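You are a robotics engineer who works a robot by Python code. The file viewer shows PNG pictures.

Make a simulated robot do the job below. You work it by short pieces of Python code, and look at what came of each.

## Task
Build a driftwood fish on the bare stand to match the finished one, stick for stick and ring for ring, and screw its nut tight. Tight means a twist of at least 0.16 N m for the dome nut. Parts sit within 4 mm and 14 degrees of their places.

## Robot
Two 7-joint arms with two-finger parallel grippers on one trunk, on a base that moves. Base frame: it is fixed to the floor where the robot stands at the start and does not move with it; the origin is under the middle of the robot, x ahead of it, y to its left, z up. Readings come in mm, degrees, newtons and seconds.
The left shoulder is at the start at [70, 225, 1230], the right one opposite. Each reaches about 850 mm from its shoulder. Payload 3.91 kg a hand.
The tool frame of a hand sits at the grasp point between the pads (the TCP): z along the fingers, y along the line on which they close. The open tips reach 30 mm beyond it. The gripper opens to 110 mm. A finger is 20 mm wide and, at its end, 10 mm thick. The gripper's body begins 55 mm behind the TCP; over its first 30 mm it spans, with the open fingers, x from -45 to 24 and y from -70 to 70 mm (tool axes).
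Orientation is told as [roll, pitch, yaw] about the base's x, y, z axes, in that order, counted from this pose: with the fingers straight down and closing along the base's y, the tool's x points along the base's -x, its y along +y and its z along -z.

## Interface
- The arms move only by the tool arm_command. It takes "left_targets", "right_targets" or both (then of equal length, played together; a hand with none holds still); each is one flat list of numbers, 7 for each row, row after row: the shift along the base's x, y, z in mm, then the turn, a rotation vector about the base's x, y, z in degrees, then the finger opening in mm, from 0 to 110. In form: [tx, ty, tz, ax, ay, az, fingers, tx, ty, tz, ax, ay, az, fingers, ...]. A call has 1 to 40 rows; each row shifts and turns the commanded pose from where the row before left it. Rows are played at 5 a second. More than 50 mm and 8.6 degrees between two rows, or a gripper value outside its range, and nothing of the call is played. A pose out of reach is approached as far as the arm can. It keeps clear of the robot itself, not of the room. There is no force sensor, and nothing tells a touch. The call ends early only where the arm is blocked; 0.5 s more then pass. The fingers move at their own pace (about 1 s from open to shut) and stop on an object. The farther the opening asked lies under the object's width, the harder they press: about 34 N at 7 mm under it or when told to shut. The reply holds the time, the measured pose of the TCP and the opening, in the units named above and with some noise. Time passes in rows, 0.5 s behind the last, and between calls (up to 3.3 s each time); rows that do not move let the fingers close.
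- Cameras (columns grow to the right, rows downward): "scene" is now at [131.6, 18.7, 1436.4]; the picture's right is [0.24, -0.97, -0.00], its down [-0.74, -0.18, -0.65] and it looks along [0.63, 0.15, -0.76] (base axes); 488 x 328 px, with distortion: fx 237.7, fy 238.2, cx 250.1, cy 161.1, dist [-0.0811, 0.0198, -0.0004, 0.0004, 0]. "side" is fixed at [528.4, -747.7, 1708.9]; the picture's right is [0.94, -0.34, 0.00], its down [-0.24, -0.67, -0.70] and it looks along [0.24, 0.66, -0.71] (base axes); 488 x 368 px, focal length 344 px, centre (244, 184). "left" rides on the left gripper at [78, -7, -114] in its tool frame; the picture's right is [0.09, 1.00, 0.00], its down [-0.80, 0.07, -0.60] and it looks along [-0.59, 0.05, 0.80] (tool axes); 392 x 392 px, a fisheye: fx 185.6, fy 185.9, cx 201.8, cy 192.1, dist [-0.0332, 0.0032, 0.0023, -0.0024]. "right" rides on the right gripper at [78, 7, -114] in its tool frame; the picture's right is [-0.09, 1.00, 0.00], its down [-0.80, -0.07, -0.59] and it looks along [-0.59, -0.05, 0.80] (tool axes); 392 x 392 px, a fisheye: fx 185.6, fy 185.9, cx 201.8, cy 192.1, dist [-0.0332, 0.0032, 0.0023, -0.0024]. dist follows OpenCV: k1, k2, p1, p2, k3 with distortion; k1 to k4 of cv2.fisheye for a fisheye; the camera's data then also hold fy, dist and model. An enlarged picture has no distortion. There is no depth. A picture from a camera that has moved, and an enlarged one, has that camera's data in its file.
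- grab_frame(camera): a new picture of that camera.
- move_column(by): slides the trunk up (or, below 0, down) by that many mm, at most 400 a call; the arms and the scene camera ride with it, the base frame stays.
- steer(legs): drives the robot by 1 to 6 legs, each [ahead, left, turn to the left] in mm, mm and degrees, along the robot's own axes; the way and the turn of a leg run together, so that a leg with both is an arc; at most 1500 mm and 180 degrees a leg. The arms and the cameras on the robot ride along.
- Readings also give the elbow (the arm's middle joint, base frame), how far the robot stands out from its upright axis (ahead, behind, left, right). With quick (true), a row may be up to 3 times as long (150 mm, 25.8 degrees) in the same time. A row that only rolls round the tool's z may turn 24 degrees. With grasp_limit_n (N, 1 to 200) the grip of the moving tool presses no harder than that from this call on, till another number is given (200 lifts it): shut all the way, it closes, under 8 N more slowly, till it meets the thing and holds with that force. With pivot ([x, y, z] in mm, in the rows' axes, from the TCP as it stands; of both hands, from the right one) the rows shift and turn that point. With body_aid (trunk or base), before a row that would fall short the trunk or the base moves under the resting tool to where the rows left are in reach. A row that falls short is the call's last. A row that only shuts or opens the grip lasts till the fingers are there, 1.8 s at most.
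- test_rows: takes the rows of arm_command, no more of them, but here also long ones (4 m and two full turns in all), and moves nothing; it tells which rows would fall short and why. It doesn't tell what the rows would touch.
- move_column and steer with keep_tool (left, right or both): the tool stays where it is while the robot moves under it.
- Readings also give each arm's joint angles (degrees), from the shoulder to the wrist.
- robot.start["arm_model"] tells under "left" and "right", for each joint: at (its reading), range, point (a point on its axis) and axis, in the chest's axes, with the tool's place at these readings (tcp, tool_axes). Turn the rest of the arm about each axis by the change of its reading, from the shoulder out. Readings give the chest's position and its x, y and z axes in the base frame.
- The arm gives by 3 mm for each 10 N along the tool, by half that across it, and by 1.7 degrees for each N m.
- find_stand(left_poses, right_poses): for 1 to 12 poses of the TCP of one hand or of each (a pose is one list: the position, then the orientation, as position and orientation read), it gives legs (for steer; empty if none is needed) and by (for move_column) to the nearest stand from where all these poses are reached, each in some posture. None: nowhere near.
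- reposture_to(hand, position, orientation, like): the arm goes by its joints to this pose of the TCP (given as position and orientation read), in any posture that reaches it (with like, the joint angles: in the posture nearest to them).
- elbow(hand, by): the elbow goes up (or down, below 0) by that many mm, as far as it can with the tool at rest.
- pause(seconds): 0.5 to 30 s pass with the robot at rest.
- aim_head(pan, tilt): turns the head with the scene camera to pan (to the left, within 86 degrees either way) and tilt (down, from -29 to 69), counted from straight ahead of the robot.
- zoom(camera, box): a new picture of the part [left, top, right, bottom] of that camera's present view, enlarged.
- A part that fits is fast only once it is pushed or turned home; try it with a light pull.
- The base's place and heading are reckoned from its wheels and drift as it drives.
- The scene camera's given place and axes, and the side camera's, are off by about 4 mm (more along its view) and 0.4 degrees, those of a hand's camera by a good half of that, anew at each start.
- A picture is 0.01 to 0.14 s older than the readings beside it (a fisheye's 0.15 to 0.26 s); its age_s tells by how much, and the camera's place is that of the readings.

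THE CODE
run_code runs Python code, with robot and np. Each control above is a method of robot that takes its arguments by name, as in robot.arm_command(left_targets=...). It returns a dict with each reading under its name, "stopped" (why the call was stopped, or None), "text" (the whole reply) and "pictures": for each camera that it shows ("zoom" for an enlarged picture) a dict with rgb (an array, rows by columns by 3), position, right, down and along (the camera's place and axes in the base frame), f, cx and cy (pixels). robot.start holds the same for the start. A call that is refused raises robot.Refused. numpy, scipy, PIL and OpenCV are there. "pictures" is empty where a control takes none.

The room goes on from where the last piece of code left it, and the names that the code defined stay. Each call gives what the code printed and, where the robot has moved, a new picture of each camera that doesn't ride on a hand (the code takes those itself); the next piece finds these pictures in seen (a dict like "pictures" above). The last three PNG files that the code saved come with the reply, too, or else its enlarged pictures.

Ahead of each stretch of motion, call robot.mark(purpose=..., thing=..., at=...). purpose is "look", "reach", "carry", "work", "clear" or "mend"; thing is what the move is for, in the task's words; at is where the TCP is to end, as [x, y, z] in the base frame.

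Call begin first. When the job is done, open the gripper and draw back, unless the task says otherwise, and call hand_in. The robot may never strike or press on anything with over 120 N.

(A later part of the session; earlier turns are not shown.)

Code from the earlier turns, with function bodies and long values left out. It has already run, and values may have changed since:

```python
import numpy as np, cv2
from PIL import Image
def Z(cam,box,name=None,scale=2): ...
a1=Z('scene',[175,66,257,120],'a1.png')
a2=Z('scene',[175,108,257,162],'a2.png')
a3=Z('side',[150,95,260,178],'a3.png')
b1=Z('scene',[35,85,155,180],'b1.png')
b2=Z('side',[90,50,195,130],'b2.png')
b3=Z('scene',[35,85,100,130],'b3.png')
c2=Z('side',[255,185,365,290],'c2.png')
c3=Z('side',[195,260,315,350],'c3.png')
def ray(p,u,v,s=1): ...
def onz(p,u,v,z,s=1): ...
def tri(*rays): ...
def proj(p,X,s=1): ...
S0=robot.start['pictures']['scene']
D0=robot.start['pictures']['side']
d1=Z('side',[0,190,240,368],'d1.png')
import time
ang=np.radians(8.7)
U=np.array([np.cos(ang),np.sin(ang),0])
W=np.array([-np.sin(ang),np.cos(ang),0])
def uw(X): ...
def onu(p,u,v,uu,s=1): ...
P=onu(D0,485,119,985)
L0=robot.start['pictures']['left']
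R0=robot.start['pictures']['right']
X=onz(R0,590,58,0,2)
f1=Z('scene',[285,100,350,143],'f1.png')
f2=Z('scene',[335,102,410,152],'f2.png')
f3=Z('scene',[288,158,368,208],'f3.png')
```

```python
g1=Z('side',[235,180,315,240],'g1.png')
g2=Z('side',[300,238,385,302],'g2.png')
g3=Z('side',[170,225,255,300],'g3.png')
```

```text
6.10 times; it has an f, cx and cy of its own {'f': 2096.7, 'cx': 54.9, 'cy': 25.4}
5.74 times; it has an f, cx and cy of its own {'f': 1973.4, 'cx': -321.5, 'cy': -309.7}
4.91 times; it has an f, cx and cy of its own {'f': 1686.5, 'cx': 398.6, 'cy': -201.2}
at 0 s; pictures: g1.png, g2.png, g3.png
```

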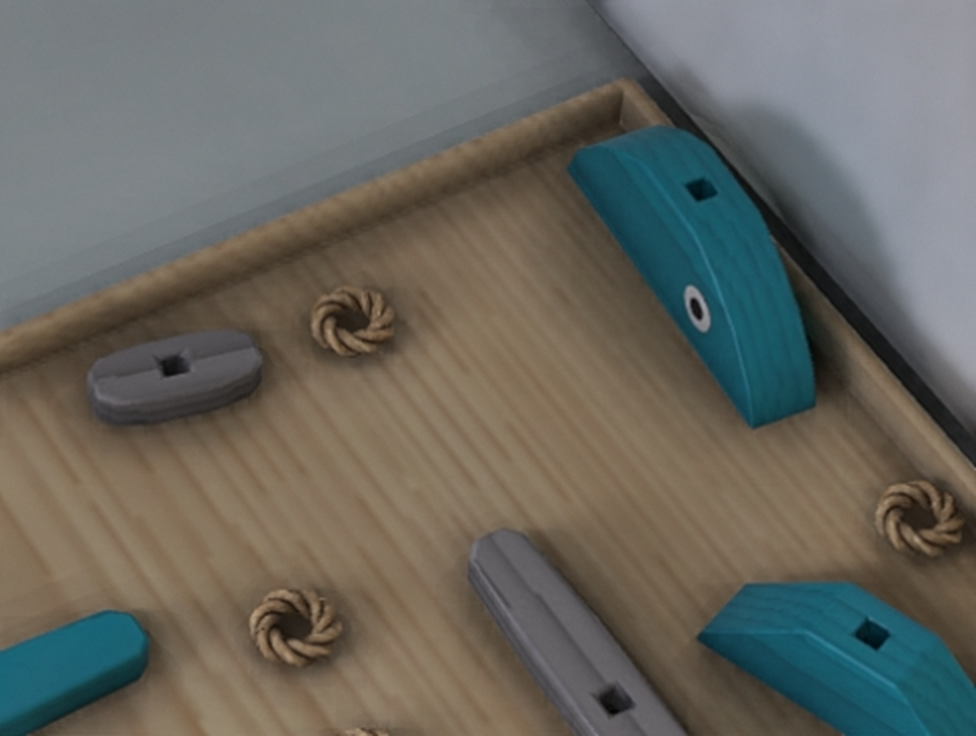

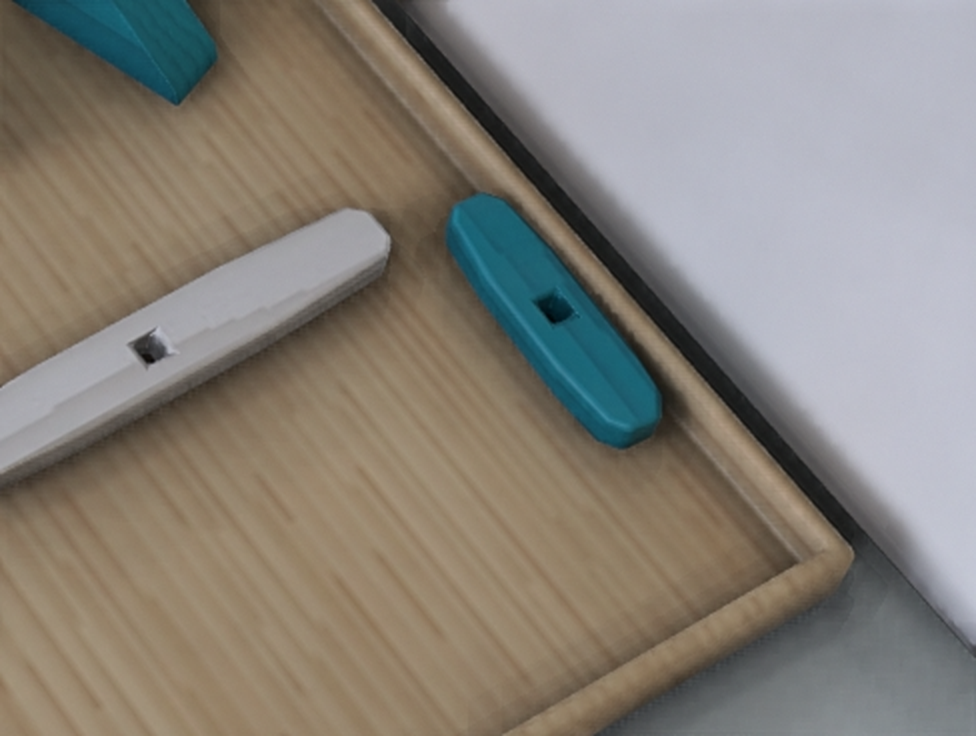

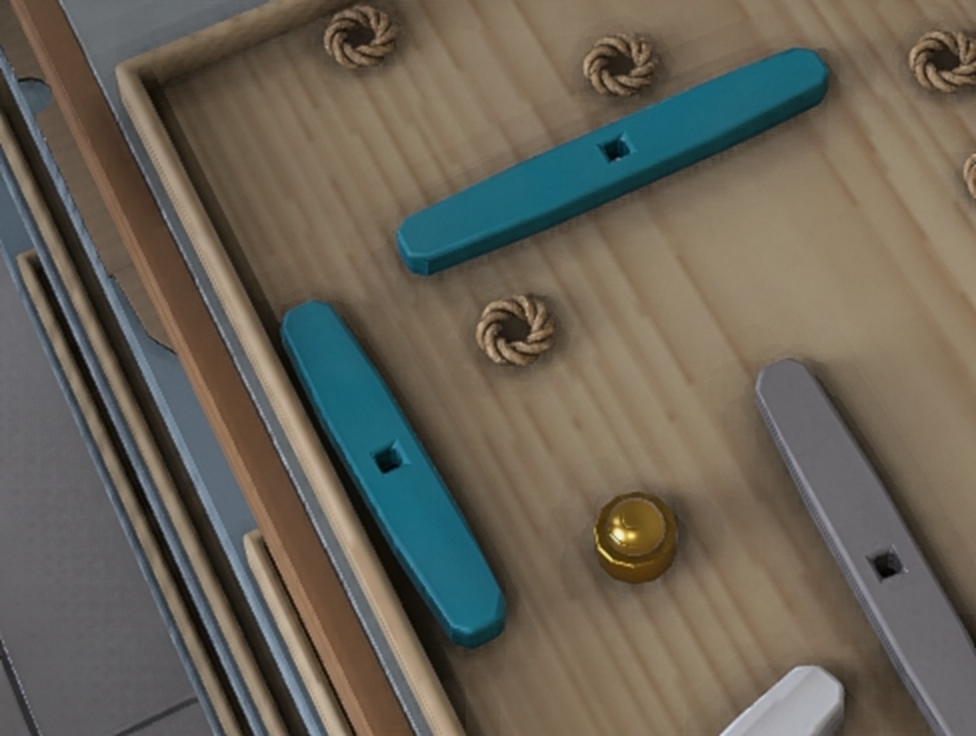

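```python
from scipy.optimize import least_squares
from scipy.spatial.transform import Rotation as Rot
obs={
'head_hole':[(f1,378,141),(g1,701,189)],'eye':[(f1,441,241),(g1,698,308)],
'head_fl':[(f1,158,259),(g1,569,169)],'head_fr':[(f1,547,298),(g1,753,428)],
'tail_hole':[(f1,928,297),(g1,871,633),(f2,152,242)],'tail_fl':[(f1,769,438),(g1,698,638)],'tail_fr':[(f2,262,309),(g2,178,105)],
'gM':[(f1,848,500),(g1,612,698),(f2,87,410)],'gT':[(f1,260,589),(g1,172,365)],
'rA':[(f1,261,463),(g1,353,321)],'rB':[(f1,721,252),(g1,920,517)],
'tS':[(f2,557,218),(g2,555,308)],'wL':[(f2,510,410),(g2,153,347)],'tray_br':[(f2,789,234),(g2,799,562)],
'rC':[(f2,58,573),(c2,172,404)],'rD':[(f3,330,87),(g3,619,64)],'rE':[(f3,165,270),(g3,361,37)],'rF':[(f3,635,308),(g3,515,329)],
'tL':[(f3,462,124),(g3,616,149)],'tM':[(f3,782,466),(g3,390,458)],
'tip':[(b3,367,133),(b2,403,87)],'shoulder':[(b3,413,197),(b2,410,120)],'foot':[(b1,537,466),(b2,517,571)],
'p_nl':[(b1,336,523),(b2,380,512)],'p_fl':[(b1,501,366),(b2,626,474)],'p_fr':[(b1,733,419),(b2,665,641)],
'mnut':[(a1,410,90),(a3,447,38)],'m_fr':[(a2,822,306),(a3,651,657)],
}
names=list(obs)
def iscene(p): return abs(p['position'][0]-131.6)<1
def corr(p,c):
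    q=dict(p); Rm=Rot.from_rotvec(np.radians(c[3:6])).as_matrix()
    q['position']=np.array(p['position'])+c[:3]
    for k in('right','down','along'): q[k]=Rm@np.array(p[k])
    return q
X0=np.array([tri(*[ray(p,u,v,2) for p,u,v in obs[n]])[0] for n in names])
def res(x):
    cs,cd=x[:6],x[6:12]; X=x[12:].reshape(-1,3); r=[]
    for i,n in enumerate(names):
        for p,u,v in obs[n]:
            r+=list((proj(corr(p,cs if iscene(p) else cd),X[i],2)-[u,v])/2.0)
    r+=list(cs[:3]/3)+list(cs[3:]/.3)+list(cd[:3]/3)+list(cd[3:]/.3)
    g=lambda n:X[names.index(n)]
    for grp in (['rA','rB','rC','rD','rE','rF'],['head_fl','head_fr','tail_fl','tail_fr','tray_br'],['p_nl','p_fl','p_fr','m_fr']):
        z=np.array([g(n)[2] for n in grp]); r+=list((z-z.mean())/0.5)
    r+=list((g('tip')-g('foot'))[:2]/0.5)
    return np.array(r)
sol=least_squares(res,np.r_[np.zeros(12),X0.ravel()],loss='soft_l1')
CS,CD=sol.x[:6],sol.x[6:12]; PX=dict(zip(names,sol.x[12:].reshape(-1,3)))
print(np.round(CS,2).tolist(),np.round(CD,2).tolist(),np.sqrt(np.mean(sol.fun**2)))
for n in names: print(n,PX[n],uw(PX[n]))
```

```text
[-0.05, -0.61, -1.85, 0.29, 0.07, -0.08] [0.05, 0.61, 1.85, 0.4, -0.11, 0.03] 0.27526328177648873
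head_hole [966.2 -34.3 831.2] [ 949.9 -180.   831.2]
eye [956.9 -57.  807.3] [ 937.3 -201.1  807.3]
head_fl [952.7  20.  790.1] [ 944.8 -124.3  790.1]
head_fr [960.2 -90.2 790.2] [ 935.5 -234.4  790.2]
tail_hole [ 944.2 -185.7  821. ] [ 905.3 -326.3  821. ]
tail_fl [ 913.4 -152.   790.2] [ 879.9 -288.4  790.2]
tail_fr [ 957.8 -230.7  790.1] [ 911.8 -372.9  790.1]
gM [ 878.8 -169.3  801.8] [ 843.  -300.3  801.8]
gT [809.8 -20.8 801.4] [ 797.3 -143.1  801.4]
rA [867.3 -16.9 793.7] [ 854.8 -147.9  793.7]
rB [ 988.  -137.5  793.7] [ 955.8 -285.3  793.7]
tS [1016.2 -327.   800.1] [ 955.1 -477.   800.1]
wL [ 911.  -301.3  800.3] [ 854.9 -435.6  800.3]
tray_br [1039.1 -408.1  790.5] [ 965.5 -560.5  790.5]
rC [ 811.2 -162.2  793.7] [ 777.3 -283.   793.7]
rD [706.4 -77.5 793.7] [ 686.6 -183.4  793.7]
rE [627.6 -36.4 793.7] [ 614.8 -130.9  793.7]
rF [ 644.1 -164.8  793.7] [ 611.8 -260.3  793.7]
tL [ 694.  -114.7  801. ] [ 668.6 -218.3  801. ]
tM [ 594.7 -199.9  801. ] [ 557.6 -287.6  801. ]
tip [ 563.3  701.1 1064.2] [ 662.9  607.9 1064.2]
shoulder [ 563.1  701.2 1048.6] [ 662.7  607.9 1048.6]
foot [563.2 701.2 808.4] [662.8 607.9 808.4]
p_nl [503.9 784.8 805.2] [616.9 699.6 805.2]
p_fl [631.1 778.6 805.1] [741.6 674.2 805.1]
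p_fr [622.9 618.7 805.1] [709.3 517.3 805.1]
mnut [ 743.8  294.7 1070.5] [ 779.9  178.8 1070.5]
m_fr [787.1 204.5 805.1] [809.   83.  805.1]
at 0 s; pictures: none, as the robot has not moved
```

```python
def C(p): return corr(p,CS if iscene(p) else CD)
def oz(p,u,v,z): return onz(C(p),u,v,z,2)
print('wall',[uw(oz(g2,*q,785)) for q in [(412,20),(865,533),(975,650)]], [uw(oz(g1,*q,785)) for q in [(590,0),(975,425)]])
print('back rim inner foot',[uw(oz(g2,*q,790)) for q in [(320,10),(799,562)]],uw(oz(g1,622,125,790)))
print('rim corner br top',uw(tri(ray(C(f2),815,198,2),ray(C(g2),843,548,2))[0]))
print('rim corner bl top',uw(tri(ray(C(f1),120,163,2),ray(C(g1),628,84,2))[0]))
print('rim corner fl top',uw(tri(ray(C(f3),108,484,2),ray(C(g3),127,72,2))[0]))
print('front rim inner foot',[uw(oz(g3,*q,790)) for q in [(165,105),(460,700)]])
print('left rim inner foot',[uw(oz(g1,*q,790)) for q in [(0,372),(622,125)]])
ends={'gT':(g1,(89,380),(262,349)),'tS':(g2,(470,197),(643,423)),'tL':(g3,(402,238),(823,57)),'tM':(g3,(302,304),(480,632)),
'gM':(c2,(245,270),(388,470)),'wL':(c2,(363,667),(648,508)),'gL':(c3,(383,18),(572,370)),'wS':(c3,(220,485),(425,277)),'wM':(c3,(388,581),(712,397))}
PX['gL']=oz(c3,472,184,801); PX['wS']=oz(c3,325,377,801); PX['wM']=oz(c3,554,486,801); PX['rG']=oz(c3,702,568,793.7); PX['rH']=oz(g1,295,627,793.7)
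PX['nut']=oz(g3,635,535,803)
YAW={}
for n,(p,a,b) in ends.items():
    A=oz(p,*a,800);B=oz(p,*b,800); d=B-A; YAW[n]=np.degrees(np.arctan2(d[1],d[0]))
    print(n,'len',round(np.linalg.norm(d),1),'yaw',round(YAW[n],1),'mid-hole',((A+B)/2-PX[n])[:2],'uw',uw(PX[n]))
for n in ['rG','rH','nut']: print(n,PX[n],uw(PX[n]))
for n in('head','tail'):
    d=PX[n+'_fr']-PX[n+'_fl']; YAW[n]=np.degrees(np.arctan2(d[1],d[0])); print(n,np.linalg.norm(d),YAW[n])
print('head width',np.linalg.norm(oz(g1,753,428,790)-oz(g1,815,407,790)))
print('tS width',np.linalg.norm(oz(g2,505,335,797)-oz(g2,585,285,797)))
print('ring dia',np.linalg.norm(oz(c3,664,568,794)-oz(c3,741,568,794)),'inner',np.linalg.norm(oz(c3,687,568,794)-oz(c3,718,568,794)))
print('nut dia',np.linalg.norm(oz(g3,594,537,800)-oz(g3,678,537,800)))
d=PX['p_fl']-PX['p_fr']; print('plate',np.linalg.norm(d),np.degrees(np.arctan2(d[1],d[0])));d=PX['p_fl']-PX['p_nl']; print('plate',np.linalg.norm(d),np.degrees(np.arctan2(d[1],d[0])))
mp=[oz(a3,*q,805) for q in [(357,452),(629,433),(651,657),(362,677)]]; print(mp)
d=mp[1]-mp[2]; print('model plate',np.linalg.norm(d),np.degrees(np.arctan2(d[1],d[0])))
A=oz(a2,379,322,805);B=oz(a2,619,411,805); d=A-B; print('model tail',np.linalg.norm(d),np.degrees(np.arctan2(d[1],d[0])))
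```

```text
wall [array([ 990.8, -379.1,  785. ]), array([ 989.8, -560.6,  785. ]), array([ 991. , -597.8,  785. ])] [array([993.7, -62.1, 785. ]), array([ 994.9, -260.6,  785. ])]
back rim inner foot [array([ 966.9, -366.3,  790. ]), array([ 966.2, -560. ,  790. ])] [ 969.2 -116.5  790. ]
rim corner br top [ 970.8 -566.   802.3]
rim corner bl top [ 972.7 -112.5  802.4]
rim corner fl top [ 539.2 -110.9  799. ]
front rim inner foot [array([ 546.9, -122.8,  790. ]), array([ 545.2, -363.6,  790. ])]
left rim inner foot [array([ 757.5, -113.1,  790. ]), array([ 969.2, -116.5,  790. ])]
gT len 50.8 yaw -6.7 mid-hole [1.6 1. ] uw [ 797.3 -143.1  801.4]
tS len 74.9 yaw -85.4 mid-hole [-0.1  0.2] uw [ 955.1 -477.   800.1]
tL len 153.2 yaw 8.1 mid-hole [0.9 1.7] uw [ 668.6 -218.3  801. ]
tM len 128.6 yaw -80.3 mid-hole [-1.  -0.4] uw [ 557.6 -287.6  801. ]
gM len 126.1 yaw -83.3 mid-hole [0.3 0.3] uw [ 843.  -300.3  801.8]
wL len 153.7 yaw 10.2 mid-hole [-1.5 -0.8] uw [ 854.9 -435.6  800.3]
gL len 152.3 yaw -84.7 mid-hole [ 0.3 -0.1] uw [ 672.3 -390.1  801. ]
wS len 100.3 yaw 27.2 mid-hole [0.1 0. ] uw [ 592.9 -428.7  801. ]
wM len 125.4 yaw 9.4 mid-hole [0.  0.1] uw [ 641.9 -498.1  801. ]
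rG [ 746.4 -433.9  793.7] [ 672.2 -541.8  793.7]
rH [ 810.9 -113.4  793.7] [ 784.4 -234.8  793.7]
nut [ 656.3 -250.9  803. ] [ 610.8 -347.3  803. ]
head 110.49833836734672 -86.12204950318126
tail 90.38828087053152 -60.600186685598935
head width 20.10155692456726
tS width 28.6752134181991
ring dia 25.05725925265685 inner 10.087987490828985
nut dia 25.056399245182114
plate 160.11883246979755 87.04782648384214
plate 127.33911897505683 -2.8041557005111026
[array([700. , 387.9, 805. ]), array([824.7, 357.8, 805. ]), array([787.4, 204.7, 805. ]), array([665.3, 235.3, 805. ])]
model plate 157.61079948713115 76.30822531594623
model tail 91.40466176667901 76.41942195296023
at 0 s; pictures: none, as the robot has not moved
```

```python
def Rtool(o):
    return Rot.from_euler('xyz',o,degrees=True).as_matrix()@np.diag([-1.,1,-1])
st=robot.start
Tl=np.array(st['left_position']); Rl=Rtool(st['left_orientation']); Tr=np.array(st['right_position']); Rr=Rtool(st['right_orientation'])
def draw_box(p,T,R,name,s=2):
    im=np.array(Image.fromarray(p['rgb']).resize((p['rgb'].shape[1]*s,p['rgb'].shape[0]*s),Image.LANCZOS))
    def L(a,b,c=(0,255,0)):
        P=proj(C(p),[T+R@np.array(a,float),T+R@np.array(b,float)],s); cv2.line(im,tuple(P[0].round().astype(int)),tuple(P[1].round().astype(int)),c,1,cv2.LINE_AA)
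    for z in(-55,-85):
        pts=[(-45,-70,z),(24,-70,z),(24,70,z),(-45,70,z)]
        for i in range(4): L(pts[i],pts[(i+1)%4])
    for y in(-50,50): L((24,y,-55),(24,y,-85),(255,255,0)); L((-45,y,-55),(-45,y,-85),(255,255,0))
    for sy in(-1,1):
        pts=[(-10,55*sy,30),(10,55*sy,30),(10,65*sy,30),(-10,65*sy,30)]
        for i in range(4): L(pts[i],pts[(i+1)%4],(255,0,0))
    Image.fromarray(im).save(name)
h1=Z('scene',[105,70,235,185]); draw_box(h1,Tl,Rl,'h1.png')
h2=Z('side',[55,170,160,280]); draw_box(h2,Tr,Rr,'h2.png')
h3=Z('scene',[345,110,488,245]); draw_box(h3,Tr,Rr,'h3.png')
```

```text
2.75 times; it has an f, cx and cy of its own {'f': 652.9, 'cx': 472.3, 'cy': 259.7}
3.35 times; it has an f, cx and cy of its own {'f': 1149.9, 'cx': 700.7, 'cy': 46.8}
2.26 times; it has an f, cx and cy of its own {'f': 537.0, 'cx': -134.3, 'cy': 123.3}
at 0 s; pictures: h1.png, h2.png, h3.png
```

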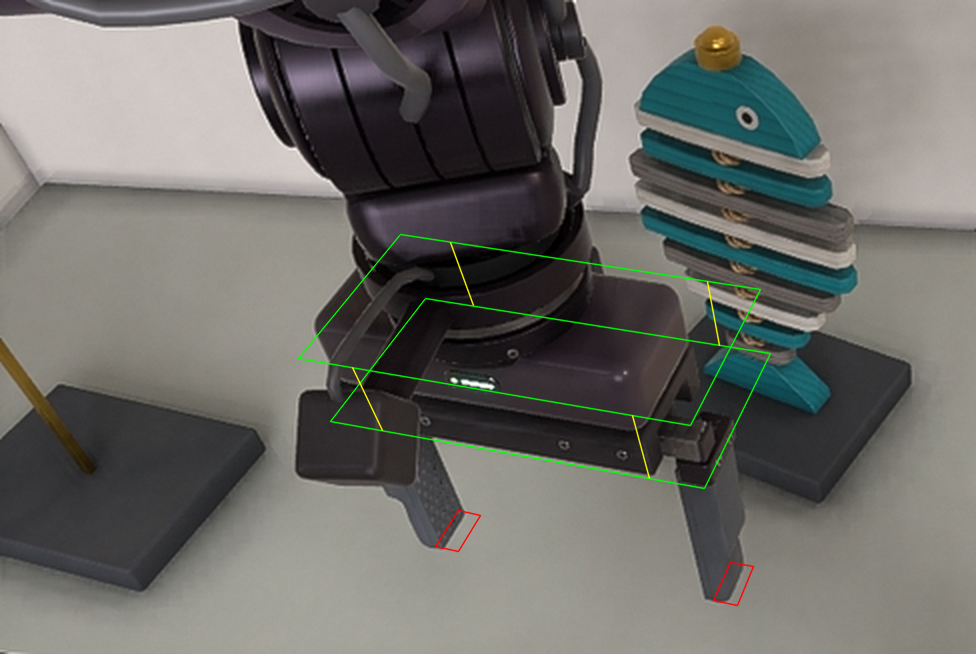

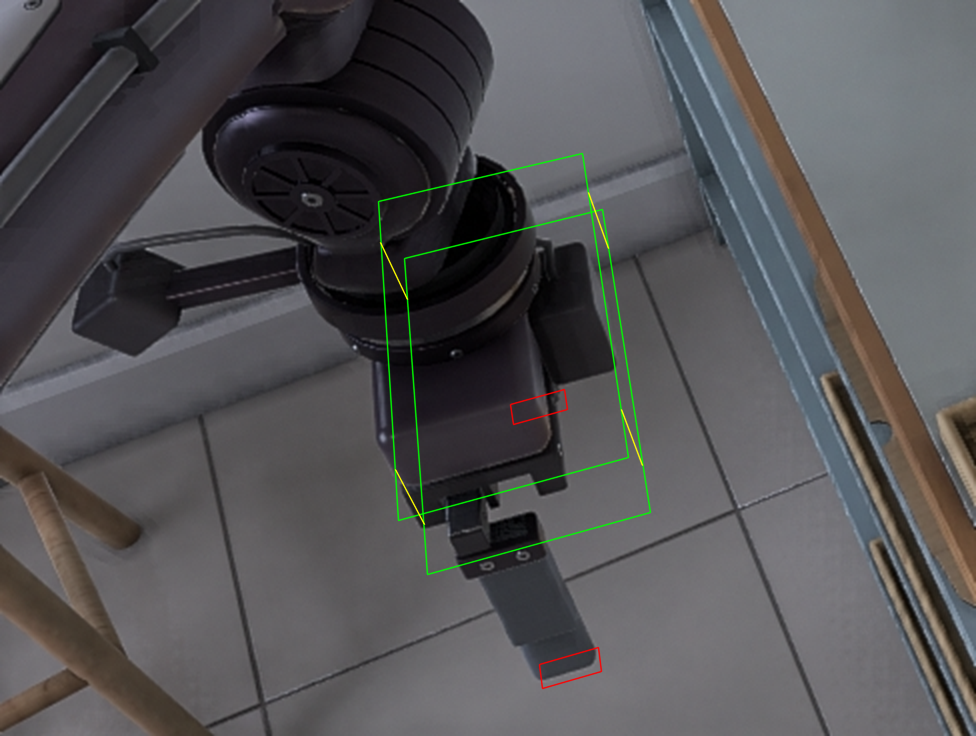

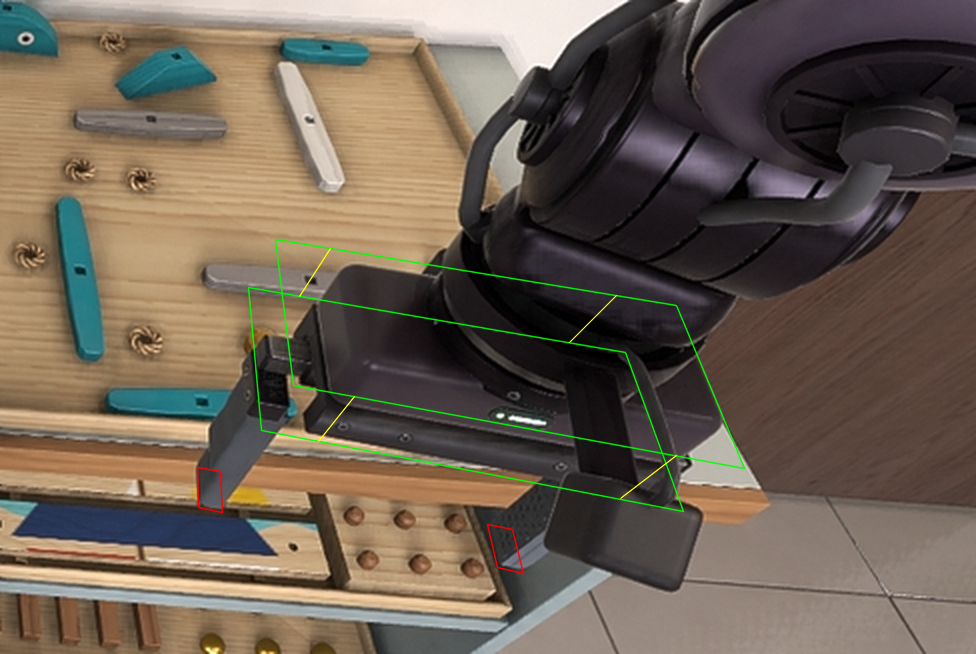

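```python
AM=robot.start['arm_model']
def rodr(a,t):
    K=np.array([[0,-a[2],a[1]],[a[2],0,-a[0]],[-a[1],a[0],0]]); return np.eye(3)+np.sin(t)*K+(1-np.cos(t))*K@K
class Arm:
    def __init__(s,h):
        m=AM[h]; s.q0=np.array(m['at']); s.rng=np.array(m['range']); s.p=np.array(m['point']); s.a=np.array(m['axis']); s.a/=np.linalg.norm(s.a,axis=1)[:,None]
        s.t=np.array(m['tcp']); s.R=Rot.from_matrix(np.array(m['tool_axes']).T).as_matrix()
    def fk(s,q):
        R=np.eye(3); t=np.zeros(3); P=[];A=[]
        for i in range(7):
            P.append(R@s.p[i]+t); A.append(R@s.a[i])
            Ri=rodr(s.a[i],np.radians(q[i]-s.q0[i])); t=R@(s.p[i]-Ri@s.p[i])+t; R=R@Ri
        return R@s.t+t,R@s.R,np.array(P),np.array(A)
    def ik(s,T,Rm,q,it=60,marg=3,null=0.1):
        q=np.array(q,float); lo=s.rng[:,0]+marg; hi=s.rng[:,1]-marg; mid=(lo+hi)/2; half=(hi-lo)/2
        for k in range(it):
            t,R,P,A=s.fk(q)
            e=np.r_[(T-t)/300,Rot.from_matrix(Rm@R.T).as_rotvec()]
            if np.linalg.norm(e)<3e-4 and k>it//3: break
            J=np.vstack([np.cross(A,t-P).T/300,A.T]); w=np.ones(7)
            for _ in range(2):
                Jw=J*w; Ji=Jw.T@np.linalg.inv(Jw@Jw.T+2e-3*np.eye(6))
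                dq=Ji@e
                if k<it//3: dq+=(np.eye(7)-Ji@Jw)@(-null*((q-mid)/half)**5)*w
                n=np.abs(dq).max(); dq*=min(1,0.3/max(n,1e-9))
                qn=q+np.degrees(dq); bad=((qn<lo)&(q<=lo+1e-6))|((qn>hi)&(q>=hi-1e-6))
                if not bad.any(): break
                w[bad]=0
            q=np.clip(qn,lo,hi)
        t,R,P,A=s.fk(q)
        return q,np.linalg.norm(T-t)+300*np.linalg.norm(Rot.from_matrix(Rm@R.T).as_rotvec())
AL=Arm('left'); AR=Arm('right')
print(AL.R, AL.fk(np.zeros(7))[2], AL.fk(np.zeros(7))[0], AL.fk(np.zeros(7))[3])
def Rz(d): return Rot.from_euler('z',d,degrees=True).as_matrix()
def chest(uc,wc,hd,z): # hd relative to the counter
    R=Rz(hd+8.7); return U*uc+W*wc+R@np.array([7,-2,0])+[0,0,z],R
def lean(deg): return Rot.from_rotvec(-W*np.radians(deg)).as_matrix()  # fingers lean toward the wall
seeds=[AL.q0*[1,1,1,1,1,1,0],[90,45,-90,60,-40,60,0],[60,90,-60,50,-20,80,0],[120,100,-130,60,-60,40,0],[20,60,0,60,0,90,0],[-30,70,30,50,20,90,0]]
def reach(T,Rm,b):
    c,R=chest(*b); best=(None,1e9)
    for sd in seeds:
        q,e=AL.ik(R.T@(T-c),R.T@Rm,sd)
        if e<best[1]: best=(q,e)
        if e<0.5: break
    return best
t0=time.time()
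for hd in(-20,-35,-50,-65):
  for wc in(-100,-50,0):
    out=[]
    for z in(1150,1300):
        q,e=reach(PX['tip']+[0,0,45],Rtool([0,0,-93]),(245,wc,hd,z)); out.append((round(e),q.round().astype(int).tolist()))
    print(hd,wc,out)
print(time.time()-t0)
```

```text
[[-1. -0.  0.]
 [-0.  1.  0.]
 [-0.  0. -1.]] [[  65.4  154.8    0.5]
 [  65.4  224.8    0.5]
 [  65.7  224.8  -89.5]
 [  86.5  224.8 -299.5]
 [  67.6  224.8 -584.6]
 [  67.9  224.9 -659.5]
 [  68.1  224.8 -714.5]] [  68.6  224.8 -849.5] [[ 0. -1. -0.]
 [ 1.  0.  0.]
 [-0. -0.  1.]
 [-0. -1. -0.]
 [ 1. -0.  0.]
 [-0. -1. -0.]
 [-0. -0.  1.]]
-20 -100 [(0, [-18, 125, -63, 36, -60, 85, -36]), (0, [-1, 112, -54, 44, -65, 54, -36])]
-20 -50 [(0, [-4, 134, -58, 56, -67, 69, -34]), (0, [17, 120, -60, 65, -65, 42, -27])]
-20 0 [(0, [6, 140, -53, 71, -70, 60, -27]), (0, [25, 124, -61, 80, -66, 36, -19])]
-35 -100 [(0, [13, 119, -106, 27, -48, 91, -32]), (0, [39, 108, -108, 24, -68, 66, -49])]
-35 -50 [(0, [13, 131, -90, 46, -67, 76, -43]), (0, [52, 123, -88, 49, -79, 35, -47])]
-35 0 [(0, [20, 142, -81, 65, -71, 62, -37]), (0, [53, 133, -85, 71, -75, 31, -34])]
-50 -100 [(19, [47, 128, -144, 22, -16, 92, -8]), (21, [56, 127, -144, 36, -20, 72, -10])]
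-50 -50 [(0, [36, 129, -132, 32, -50, 88, -37]), (0, [40, 131, -143, 55, 10, 65, 15])]
-50 0 [(0, [31, 139, -111, 48, -71, 73, -49]), (0, [25, 134, -138, 71, 21, 56, 24])]
-65 -100 [(125, [54, 142, -144, 28, -44, 81, -33]), (122, [70, 140, -144, 28, -46, 68, -35])]
-65 -50 [(67, [47, 144, -144, 39, -32, 80, -22]), (51, [65, 143, -144, 37, -44, 66, -31])]
-65 0 [(10, [45, 144, -144, 39, -43, 84, -31]), (0, [71, 138, -142, 24, -72, 64, -56])]
0.8434731960296631
at 0 s; pictures: none, as the robot has not moved
```

```python
def pose_tip(P,yaw,ln=0,ztip=792):
    Rm=lean(ln)@Rtool([0,0,yaw]); T=np.array([P[0],P[1],ztip])-30*Rm[:,2]; return T,Rm
print(lean(10)@np.array([0,0,-1]))
picks={'tail':(PX['tail_hole'],[-60.6,119.4],0,805),'gT':(PX['gT'],[-6.7,173.3],0,792),'tS':(PX['tS'],[4.6],15,792),'wS':(PX['wS'],[27.2,-152.8],0,792),
'gM':(PX['gM'],[-83.3,96.7],0,792),'tL':(PX['tL'],[8.1,-171.9],0,792),'wL':(PX['wL'],[10.2,-169.8],0,792),'gL':(PX['gL'],[-84.7],0,792),'tM':(PX['tM'],[-80.3],0,792),'wM':(PX['wM'],[9.4,-170.6],0,792),
'head':(PX['head_hole'],[-86],15,815),'rB':(PX['rB'],[8.7],12,792),'rG':(PX['rG'],[-81],0,792),'rE':(PX['rE'],[-81],0,792),'nut':(PX['nut'],[-81],0,792)}
def evalb(b):
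    bad={}
    for n,(P,ys,ln,zt) in picks.items():
        e=min(reach(*pose_tip(P,y,ln,zt),b)[1] for y in ys)
        if e>1: bad[n]=round(e)
    for n,dz in(('rod hi',50),('rod lo',-10)):
        e=reach(PX['tip']+[0,0,dz],Rtool([0,0,-93]),b)[1]
        if e>1: bad[n]=round(e)
    return bad
t0=time.time()
for hd,wc in[(-20,-130),(-30,-120),(-30,-90),(-40,-90),(-40,-60),(-50,-50),(-55,-20)]:
    for z in(1050,1130,1230):
        print(hd,wc,z,evalb((245,wc,hd,z)))
print(time.time()-t0)
g4=Z('side',[178,245,228,298],'g4.png')
g5=Z('right',[165,165,245,220],'g5.png')
```

```text
[ 0.2  0.  -1. ]
-20 -130 1050 {'tail': 45, 'tS': 129, 'wL': 74, 'wM': 64, 'rG': 114, 'rod hi': 7}
-20 -130 1130 {'tail': 47, 'tS': 130, 'wL': 58, 'wM': 66, 'rG': 116}
-20 -130 1230 {'tail': 61, 'tS': 140, 'wL': 90, 'wM': 75, 'rG': 127}
-30 -120 1050 {'tail': 4, 'tS': 53, 'wL': 37, 'wM': 10, 'rG': 61, 'rod hi': 12}
-30 -120 1130 {'tS': 60, 'wM': 12, 'rG': 62}
-30 -120 1230 {'tS': 86, 'wL': 22, 'wM': 29, 'rG': 94}
-30 -90 1050 {'tail': 30, 'tS': 77, 'wL': 60, 'wM': 41, 'rG': 92}
-30 -90 1130 {'tail': 28, 'tS': 84, 'wL': 17, 'wM': 43, 'rG': 95}
-30 -90 1230 {'tS': 110, 'wL': 44, 'wM': 62, 'rG': 126}
-40 -90 1050 {'tS': 27, 'wL': 20, 'rG': 23, 'rE': 8, 'rod hi': 4}
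-40 -90 1130 {'tS': 38, 'rG': 27}
-40 -90 1230 {'tS': 66, 'rG': 13}
-40 -60 1050 {'tail': 3, 'tS': 56, 'wL': 43, 'wM': 8, 'rG': 53}
-40 -60 1130 {'tS': 63, 'wM': 11, 'rG': 58}
-40 -60 1230 {'tS': 90, 'wL': 24, 'rG': 58}
-50 -50 1050 {'tS': 17, 'wL': 12, 'rG': 10, 'rE': 20}
-50 -50 1130 {'tS': 28, 'rG': 12}
-50 -50 1230 {'tS': 56}
-55 -20 1050 {'tS': 25, 'rG': 26, 'rE': 16}
-55 -20 1130 {'tS': 32, 'rG': 27}
-55 -20 1230 {'tS': 67}
19.353705406188965
6.94 times; it has an f, cx and cy of its own {'f': 2386.6, 'cx': 528.7, 'cy': -423.5}
4.78 times; it has an f, cx and cy of its own {'f': 886.3, 'cx': 179.8, 'cy': 194.0}
at 0 s; pictures: g4.png, g5.png
```

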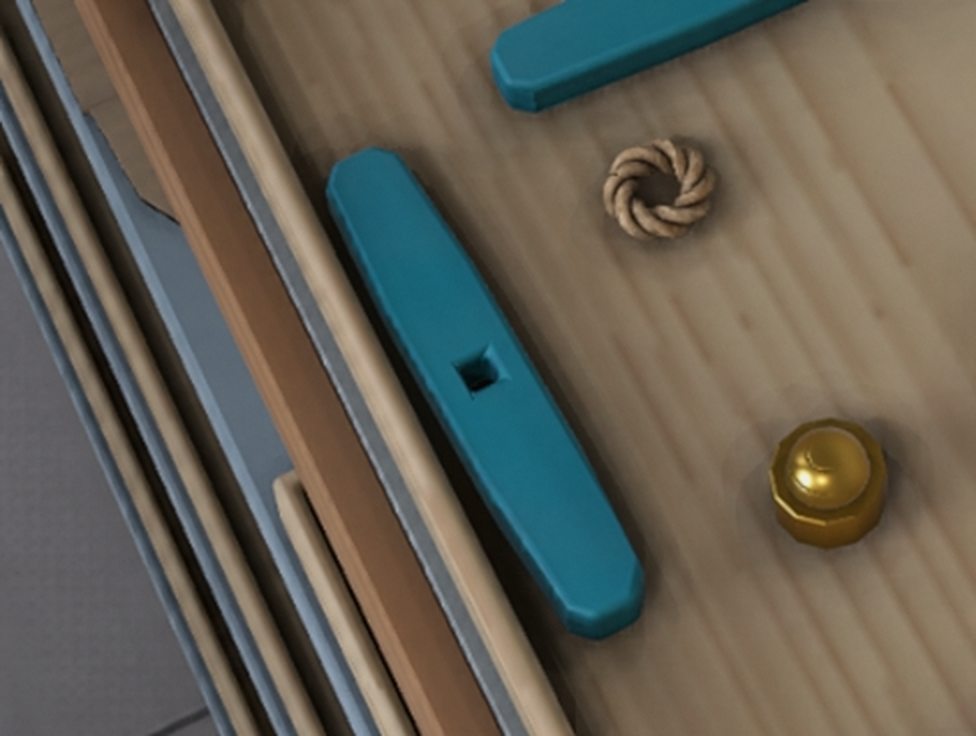

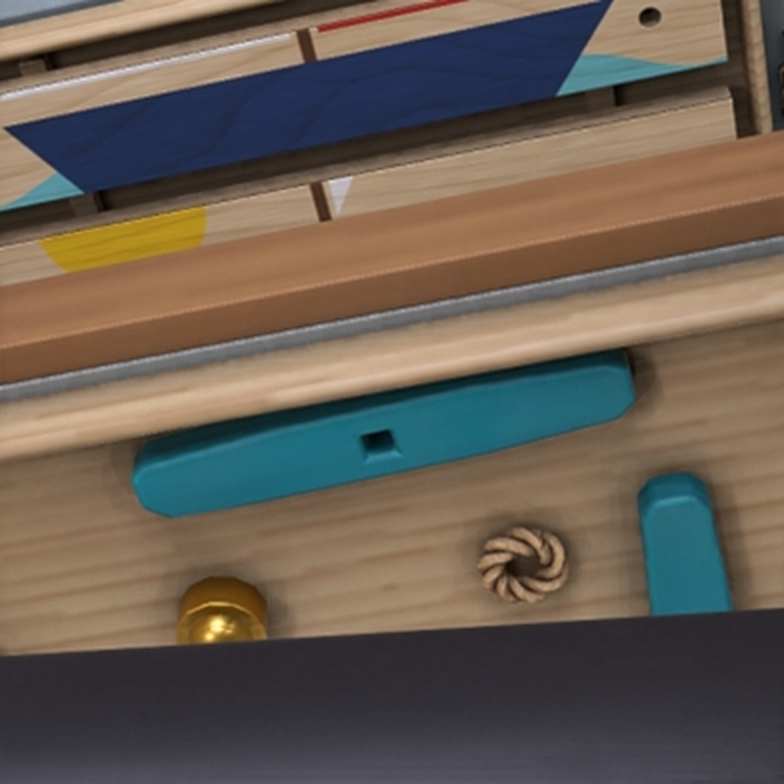

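```python
def virt(b):
    c,R=chest(*b); c0=np.array(st['chest position']); R0_=np.array(st['chest axes']).T
    return lambda T,Rm:(c0+R.T@(T-c),R.T@Rm)
def longrows(T0,R0,wps):
    rows=[]
    for T,Rm in wps:
        rv=np.degrees(Rot.from_matrix(Rm@R0.T).as_rotvec()); rows+=list(T-T0)+list(rv)+[40]; T0,R0=T,Rm
    return [float(x) for x in rows]
def UW(u,w,z): return U*u+W*w+np.array([0,0,z])
b=(245,-50,-45,1180); f=virt(b)
T,Rm=pose_tip(PX['tail_hole'],-60.6,0,805)
Rp=Rtool([0,0,-93])
wps=[(T+[0,0,100],Rm),(T,Rm),(T+[0,0,100],Rm),(UW(700,-50,1130),Rp),(UW(680,250,1130),Rp),(PX['tip']+[0,0,50],Rp),(PX['tip']+[0,0,-10],Rp)]
r=robot.test_rows(left_targets=longrows(Tl,Rl,[f(*w) for w in wps])); print(r.keys()); print(r['text'])
def ori(Rm): return Rot.from_matrix(Rm@np.diag([-1.,1,-1])).as_euler('xyz',degrees=True)
def P6(T,Rm): return [float(x) for x in np.r_[T,ori(Rm)]]
ps=[P6(*pose_tip(picks[n][0],picks[n][1][0],picks[n][2],picks[n][3])) for n in['tail','head','gM','rB','nut','rE']]+[P6(PX['tip']+[0,0,50],Rp)]
print(robot.find_stand(left_poses=ps)['text'])
```

```text
dict_keys(['stopped', 'text', 'left hand would fall short', 'pictures'])
left hand would fall short: row 4, 5, 6, 7 (row 4: joint 3, 5 at its end (1 is at the shoulder); short by 86.0 mm and 7.0 degrees; another posture of the arm reaches the last pose; with body_aid the robot looks for a place from which the rows are in reach)
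legs: None
by: None
at 0 s; pictures: scene, side
```

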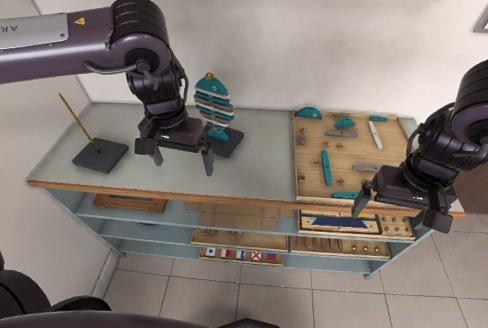

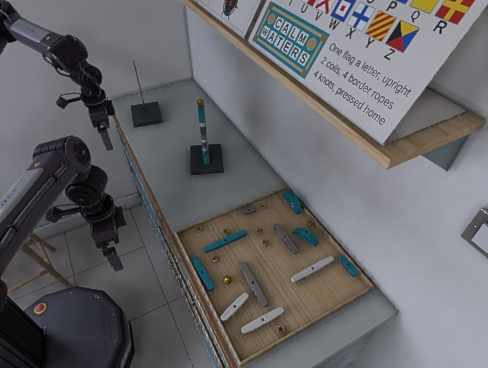

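```python
def dry(b,wps,T0=Tl,R0=Rl):
    f=virt(b)
    r=robot.test_rows(left_targets=longrows(T0,R0,[f(*w) for w in wps]))
    return r['text'].split('; with body_aid')[0].replace('left hand would fall short: ','').replace(' (1 is at the shoulder)','')
T,Rm=pose_tip(PX['tail_hole'],-60.6,0,805)
t0=time.time()
for hd,wc in[(-30,-90),(-40,-70),(-50,-50)]:
  for z in(1180,1260,1340):
    b=(245,wc,hd,z)
    wps=[(T+[0,0,100],Rm),(T,Rm),(T+[0,0,100],Rm),(UW(760,-60,1060),Rp),(UW(720,60,1125),Rp),(UW(720,280,1125),Rp),(PX['tip']+[0,0,50],Rp),(PX['tip']+[0,0,-10],Rp)]
    print(b,dry(b,wps))
print(time.time()-t0)
```

```text
(245, -90, -30, 1180) row 1, 2, 3, 5, 6, 7, 8 (row 1: joint 3 at its end; short by 17.0 mm and 2.0 degrees; another posture of the arm reaches the last pose
(245, -90, -30, 1260) row 1, 2, 3, 5, 6, 7, 8 (row 1: joint 3 at its end; short by 18.0 mm and 2.0 degrees; another posture of the arm reaches the last pose
(245, -90, -30, 1340) row 1, 2, 3, 5, 6, 7, 8 (row 1: joint 3 at its end; short by 33.0 mm and 4.0 degrees; another posture of the arm reaches the last pose
(245, -70, -40, 1180) row 4, 5, 6, 7, 8 (row 4: joint 3, 5 at its end; short by 22.0 mm and 2.0 degrees; another posture of the arm reaches the last pose
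(245, -70, -40, 1260) row 2, 5, 6, 7, 8 (row 2: joint 3 at its end; short by 25.0 mm and 0.0 degrees; another posture of the arm reaches the last pose
(245, -70, -40, 1340) row 2, 3, 5, 6, 7, 8 (row 2: joint 3 at its end; short by 100.0 mm and 0.0 degrees; another posture of the arm reaches the last pose
(245, -50, -50, 1180) row 4, 5, 6, 7, 8 (row 4: joint 3, 5 at its end; short by 97.0 mm and 10.0 degrees; another posture of the arm reaches the last pose
(245, -50, -50, 1260) row 4, 5, 6, 7, 8 (row 4: joint 3, 5 at its end; short by 62.0 mm and 6.0 degrees; another posture of the arm reaches the last pose
(245, -50, -50, 1340) row 2, 4, 5, 6, 7, 8 (row 2: joint 3 at its end; short by 21.0 mm and 0.0 degrees; another posture of the arm reaches the last pose
2.5654256343841553
at 0 s; pictures: scene, side
```

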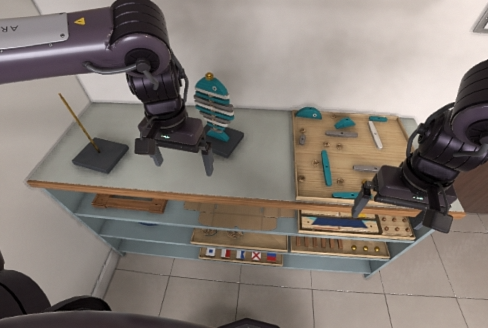

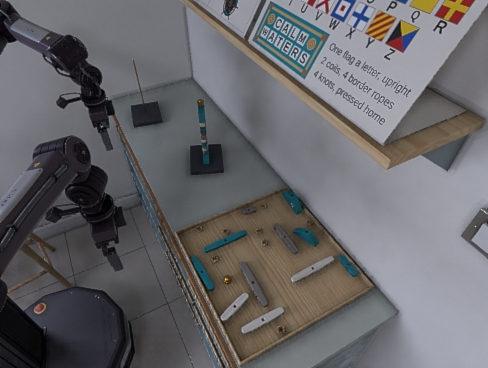

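```python
rng=np.random.default_rng(0)
def sols(T,Rm,b,n=60):
    c,R=chest(*b); out=[]
    for i in range(n):
        sd=rng.uniform(AL.rng[:,0],AL.rng[:,1]); sd[6]=0
        q,e=AL.ik(R.T@(T-c),R.T@Rm,sd,it=40,marg=1,null=0)
        if e<0.5: out.append(q)
    return np.array(out)
def margin(q): return np.minimum(q-AL.rng[:,0],AL.rng[:,1]-q)[...,:6].min(-1)
def show(T,Rm,b,name,n=80):
    Q=sols(T,Rm,b,n)
    if len(Q)==0: print(name,'none'); return
    c,R=chest(*b); print(name,len(Q))
    for lo in range(-70,170,40):
        S=Q[(Q[:,0]>=lo)&(Q[:,0]<lo+40)]
        if len(S):
            q=S[margin(S).argmax()]; print('   ',q.round().astype(int).tolist(),'m',round(margin(q)),'elbow',uw(c+R@AL.fk(q)[2][3]).round())
b=(245,-70,-40,1230)
show(T,Rm,b,'tail'); show(*pose_tip(PX['rE'],-81),b,'rE'); show(*pose_tip(PX['wM'],9),b,'wM')
show(UW(740,-60,1060),Rp,b,'w1'); show(UW(720,60,1125),Rp,b,'w2'); show(UW(720,280,1125),Rp,b,'w3'); show(PX['tip']+[0,0,50],Rp,b,'rod')
```

```text
tail 20
    [49, 2, 1, 39, -17, -89, -15] m 25 elbow [ 636.  -92. 1052.]
    [52, 4, 1, 34, -33, -86, 0] m 27 elbow [ 649.  -90. 1065.]
rE 36
    [-24, -1, -3, 127, -9, -104, -38] m 11 elbow [361. 116. 948.]
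    [84, 52, -117, 124, -65, -20, 108] m 19 elbow [ 739.  101. 1202.]
    [95, 47, -129, 124, -58, -16, 111] m 18 elbow [ 743.   77. 1236.]
wM 37
    [46, -19, -20, 38, -35, -87, 102] m 4 elbow [ 545. -165. 1051.]
    [52, -18, -22, 30, -49, -81, 116] m 5 elbow [ 559. -174. 1072.]
w1 37
    [-10, 129, 11, 127, -63, 29, 80] m 17 elbow [ 630.  197. 1418.]
    [154, -21, 141, 129, 40, 35, 112] m 2 elbow [ 485. -108. 1480.]
w2 27
    [29, 135, -18, 133, -73, 40, 58] m 11 elbow [ 515.  275. 1422.]
    [165, -19, 121, 135, 35, 48, 87] m 4 elbow [ 455.  -64. 1507.]
w3 27
    [49, 146, -55, 114, -83, 33, 8] m 1 elbow [ 428.  305. 1396.]
    [127, 16, 71, 114, 79, 35, 69] m 5 elbow [ 678.  -11. 1408.]
    [138, 12, 77, 116, 65, 41, 65] m 19 elbow [ 641.   -5. 1450.]
rod 26
    [31, 125, -106, 42, -60, 70, -39] m 22 elbow [ 543.  306. 1362.]
at 0 s; pictures: none, as the robot has not moved
```

```python
def dry2(seq,T0=None,R0=None):
    w=[virt(b)(T,Rm) for b,T,Rm in seq]
    r=robot.test_rows(left_targets=longrows(Tl if T0 is None else T0,Rl if R0 is None else R0,w))
    return r['text'].split('; with body_aid')[0].replace('left hand would fall short: ','').replace(' (1 is at the shoulder)','')
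up=np.array([0,0,1.])
def cyc(n,wc,hd,z,yaw=None,wr=100,hr=-8.7):
    P,ys,ln,zt=picks[n]; T,Rm=pose_tip(P,ys[0] if yaw is None else yaw,ln,zt); b=(245,wc,hd,z); br=(245,wr,hr,z)
    s=[(b,T+100*up,Rm),(b,T,Rm),(b,T+60*up,Rm),(br,PX['tip']+50*up,Rp),(br,PX['tip']-10*up,Rp),(br,PX['tip']+50*up,Rp),(b,T+100*up,Rm),(b,T,Rm)]
    return dry2(s)
for z in(1230,1300):
  for n,wc,hd in[('tail',-480,-8.7),('tail',-330,-30),('gT',-200,-8.7),('tS',-400,-35),('wS',-420,-8.7),('tM',-300,-8.7),('head',-330,-8.7),('rB',-330,-30),('rE',-150,-8.7),('wM',-330,-30)]:
    print(z,n,wc,hd,cyc(n,wc,hd,z))
k1=Z('left',[105,140,165,200],'k1.png'); k2=Z('left',[245,150,305,210],'k2.png')
```

```text
1230 tail -480 -8.7 row 4, 5, 6, 7 (row 4: joint 3, 5 at its end; short by 178.0 mm and 12.0 degrees; another posture of the arm reaches the last pose
1230 tail -330 -30 row 4, 5, 6, 7 (row 4: joint 3, 5 at its end; short by 171.0 mm and 23.0 degrees; another posture of the arm reaches the last pose
1230 gT -200 -8.7 row 4, 5, 6, 7 (row 4: joint 3, 5 at its end; short by 206.0 mm and 33.0 degrees; another posture of the arm reaches the last pose
1230 tS -400 -35 row 4, 5, 6, 7 (row 4: joint 3, 5 at its end; short by 161.0 mm and 46.0 degrees; another posture of the arm reaches the last pose
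1230 wS -420 -8.7 row 1, 2, 3, 4, 5, 6, 7, 8 (row 1: joint 5, 7 at its end; short by 163.0 mm and 18.0 degrees; another posture of the arm reaches the last pose
1230 tM -300 -8.7 row 4, 5, 6, 7 (row 4: joint 3, 5 at its end; short by 287.0 mm and 6.0 degrees; another posture of the arm reaches the last pose
1230 head -330 -8.7 row 4, 5, 6, 7 (row 4: joint 3, 5 at its end; short by 171.0 mm and 6.0 degrees; another posture of the arm reaches the last pose
1230 rB -330 -30 row 4, 5, 6, 7 (row 4: joint 3, 5 at its end; short by 158.0 mm and 50.0 degrees; another posture of the arm reaches the last pose
1230 rE -150 -8.7 row 4, 5, 6, 7 (row 4: joint 3, 5 at its end; short by 264.0 mm and 5.0 degrees; another posture of the arm reaches the last pose
1230 wM -330 -30 row 1, 2, 3, 4, 5, 6, 7, 8 (row 1: joint 5, 7 at its end; short by 135.0 mm and 18.0 degrees; another posture of the arm reaches the last pose
1300 tail -480 -8.7 row 4, 5, 6, 7 (row 4: joint 3, 5 at its end; short by 131.0 mm and 8.0 degrees; another posture of the arm reaches the last pose
1300 tail -330 -30 row 4, 5, 6, 7 (row 4: joint 3, 5 at its end; short by 127.0 mm and 17.0 degrees; another posture of the arm reaches the last pose
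1300 gT -200 -8.7 row 4, 5, 6, 7 (row 4: joint 3, 5 at its end; short by 163.0 mm and 27.0 degrees; another posture of the arm reaches the last pose
1300 tS -400 -35 row 4, 5, 6, 7 (row 4: joint 3, 5 at its end; short by 120.0 mm and 34.0 degrees; another posture of the arm reaches the last pose
1300 wS -420 -8.7 row 1, 2, 3, 4, 5, 6, 7, 8 (row 1: joint 5, 7 at its end; short by 189.0 mm and 18.0 degrees; another posture of the arm reaches the last pose
1300 tM -300 -8.7 row 4, 5, 6, 7 (row 4: joint 3, 5 at its end; short by 245.0 mm and 5.0 degrees; another posture of the arm reaches the last pose
1300 head -330 -8.7 row 4, 5, 6, 7 (row 4: joint 3, 5 at its end; short by 128.0 mm and 4.0 degrees; another posture of the arm reaches the last pose
1300 rB -330 -30 row 4, 5, 6, 7 (row 4: joint 3, 5 at its end; short by 115.0 mm and 37.0 degrees; another posture of the arm reaches the last pose
1300 rE -150 -8.7 row 4, 5, 6, 7 (row 4: joint 3, 5 at its end; short by 220.0 mm and 4.0 degrees; another posture of the arm reaches the last pose
1300 wM -330 -30 row 1, 2, 3, 4, 5, 6, 7, 8 (row 1: joint 5, 7 at its end; short by 157.0 mm and 18.0 degrees; another posture of the arm reaches the last pose
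5.28 times; it has an f, cx and cy of its own {'f': 979.8, 'cx': 588.8, 'cy': 330.7}
5.20 times; it has an f, cx and cy of its own {'f': 965.2, 'cx': -229.8, 'cy': 269.6}
at 0 s; pictures: scene, side, k1.png, k2.png
```

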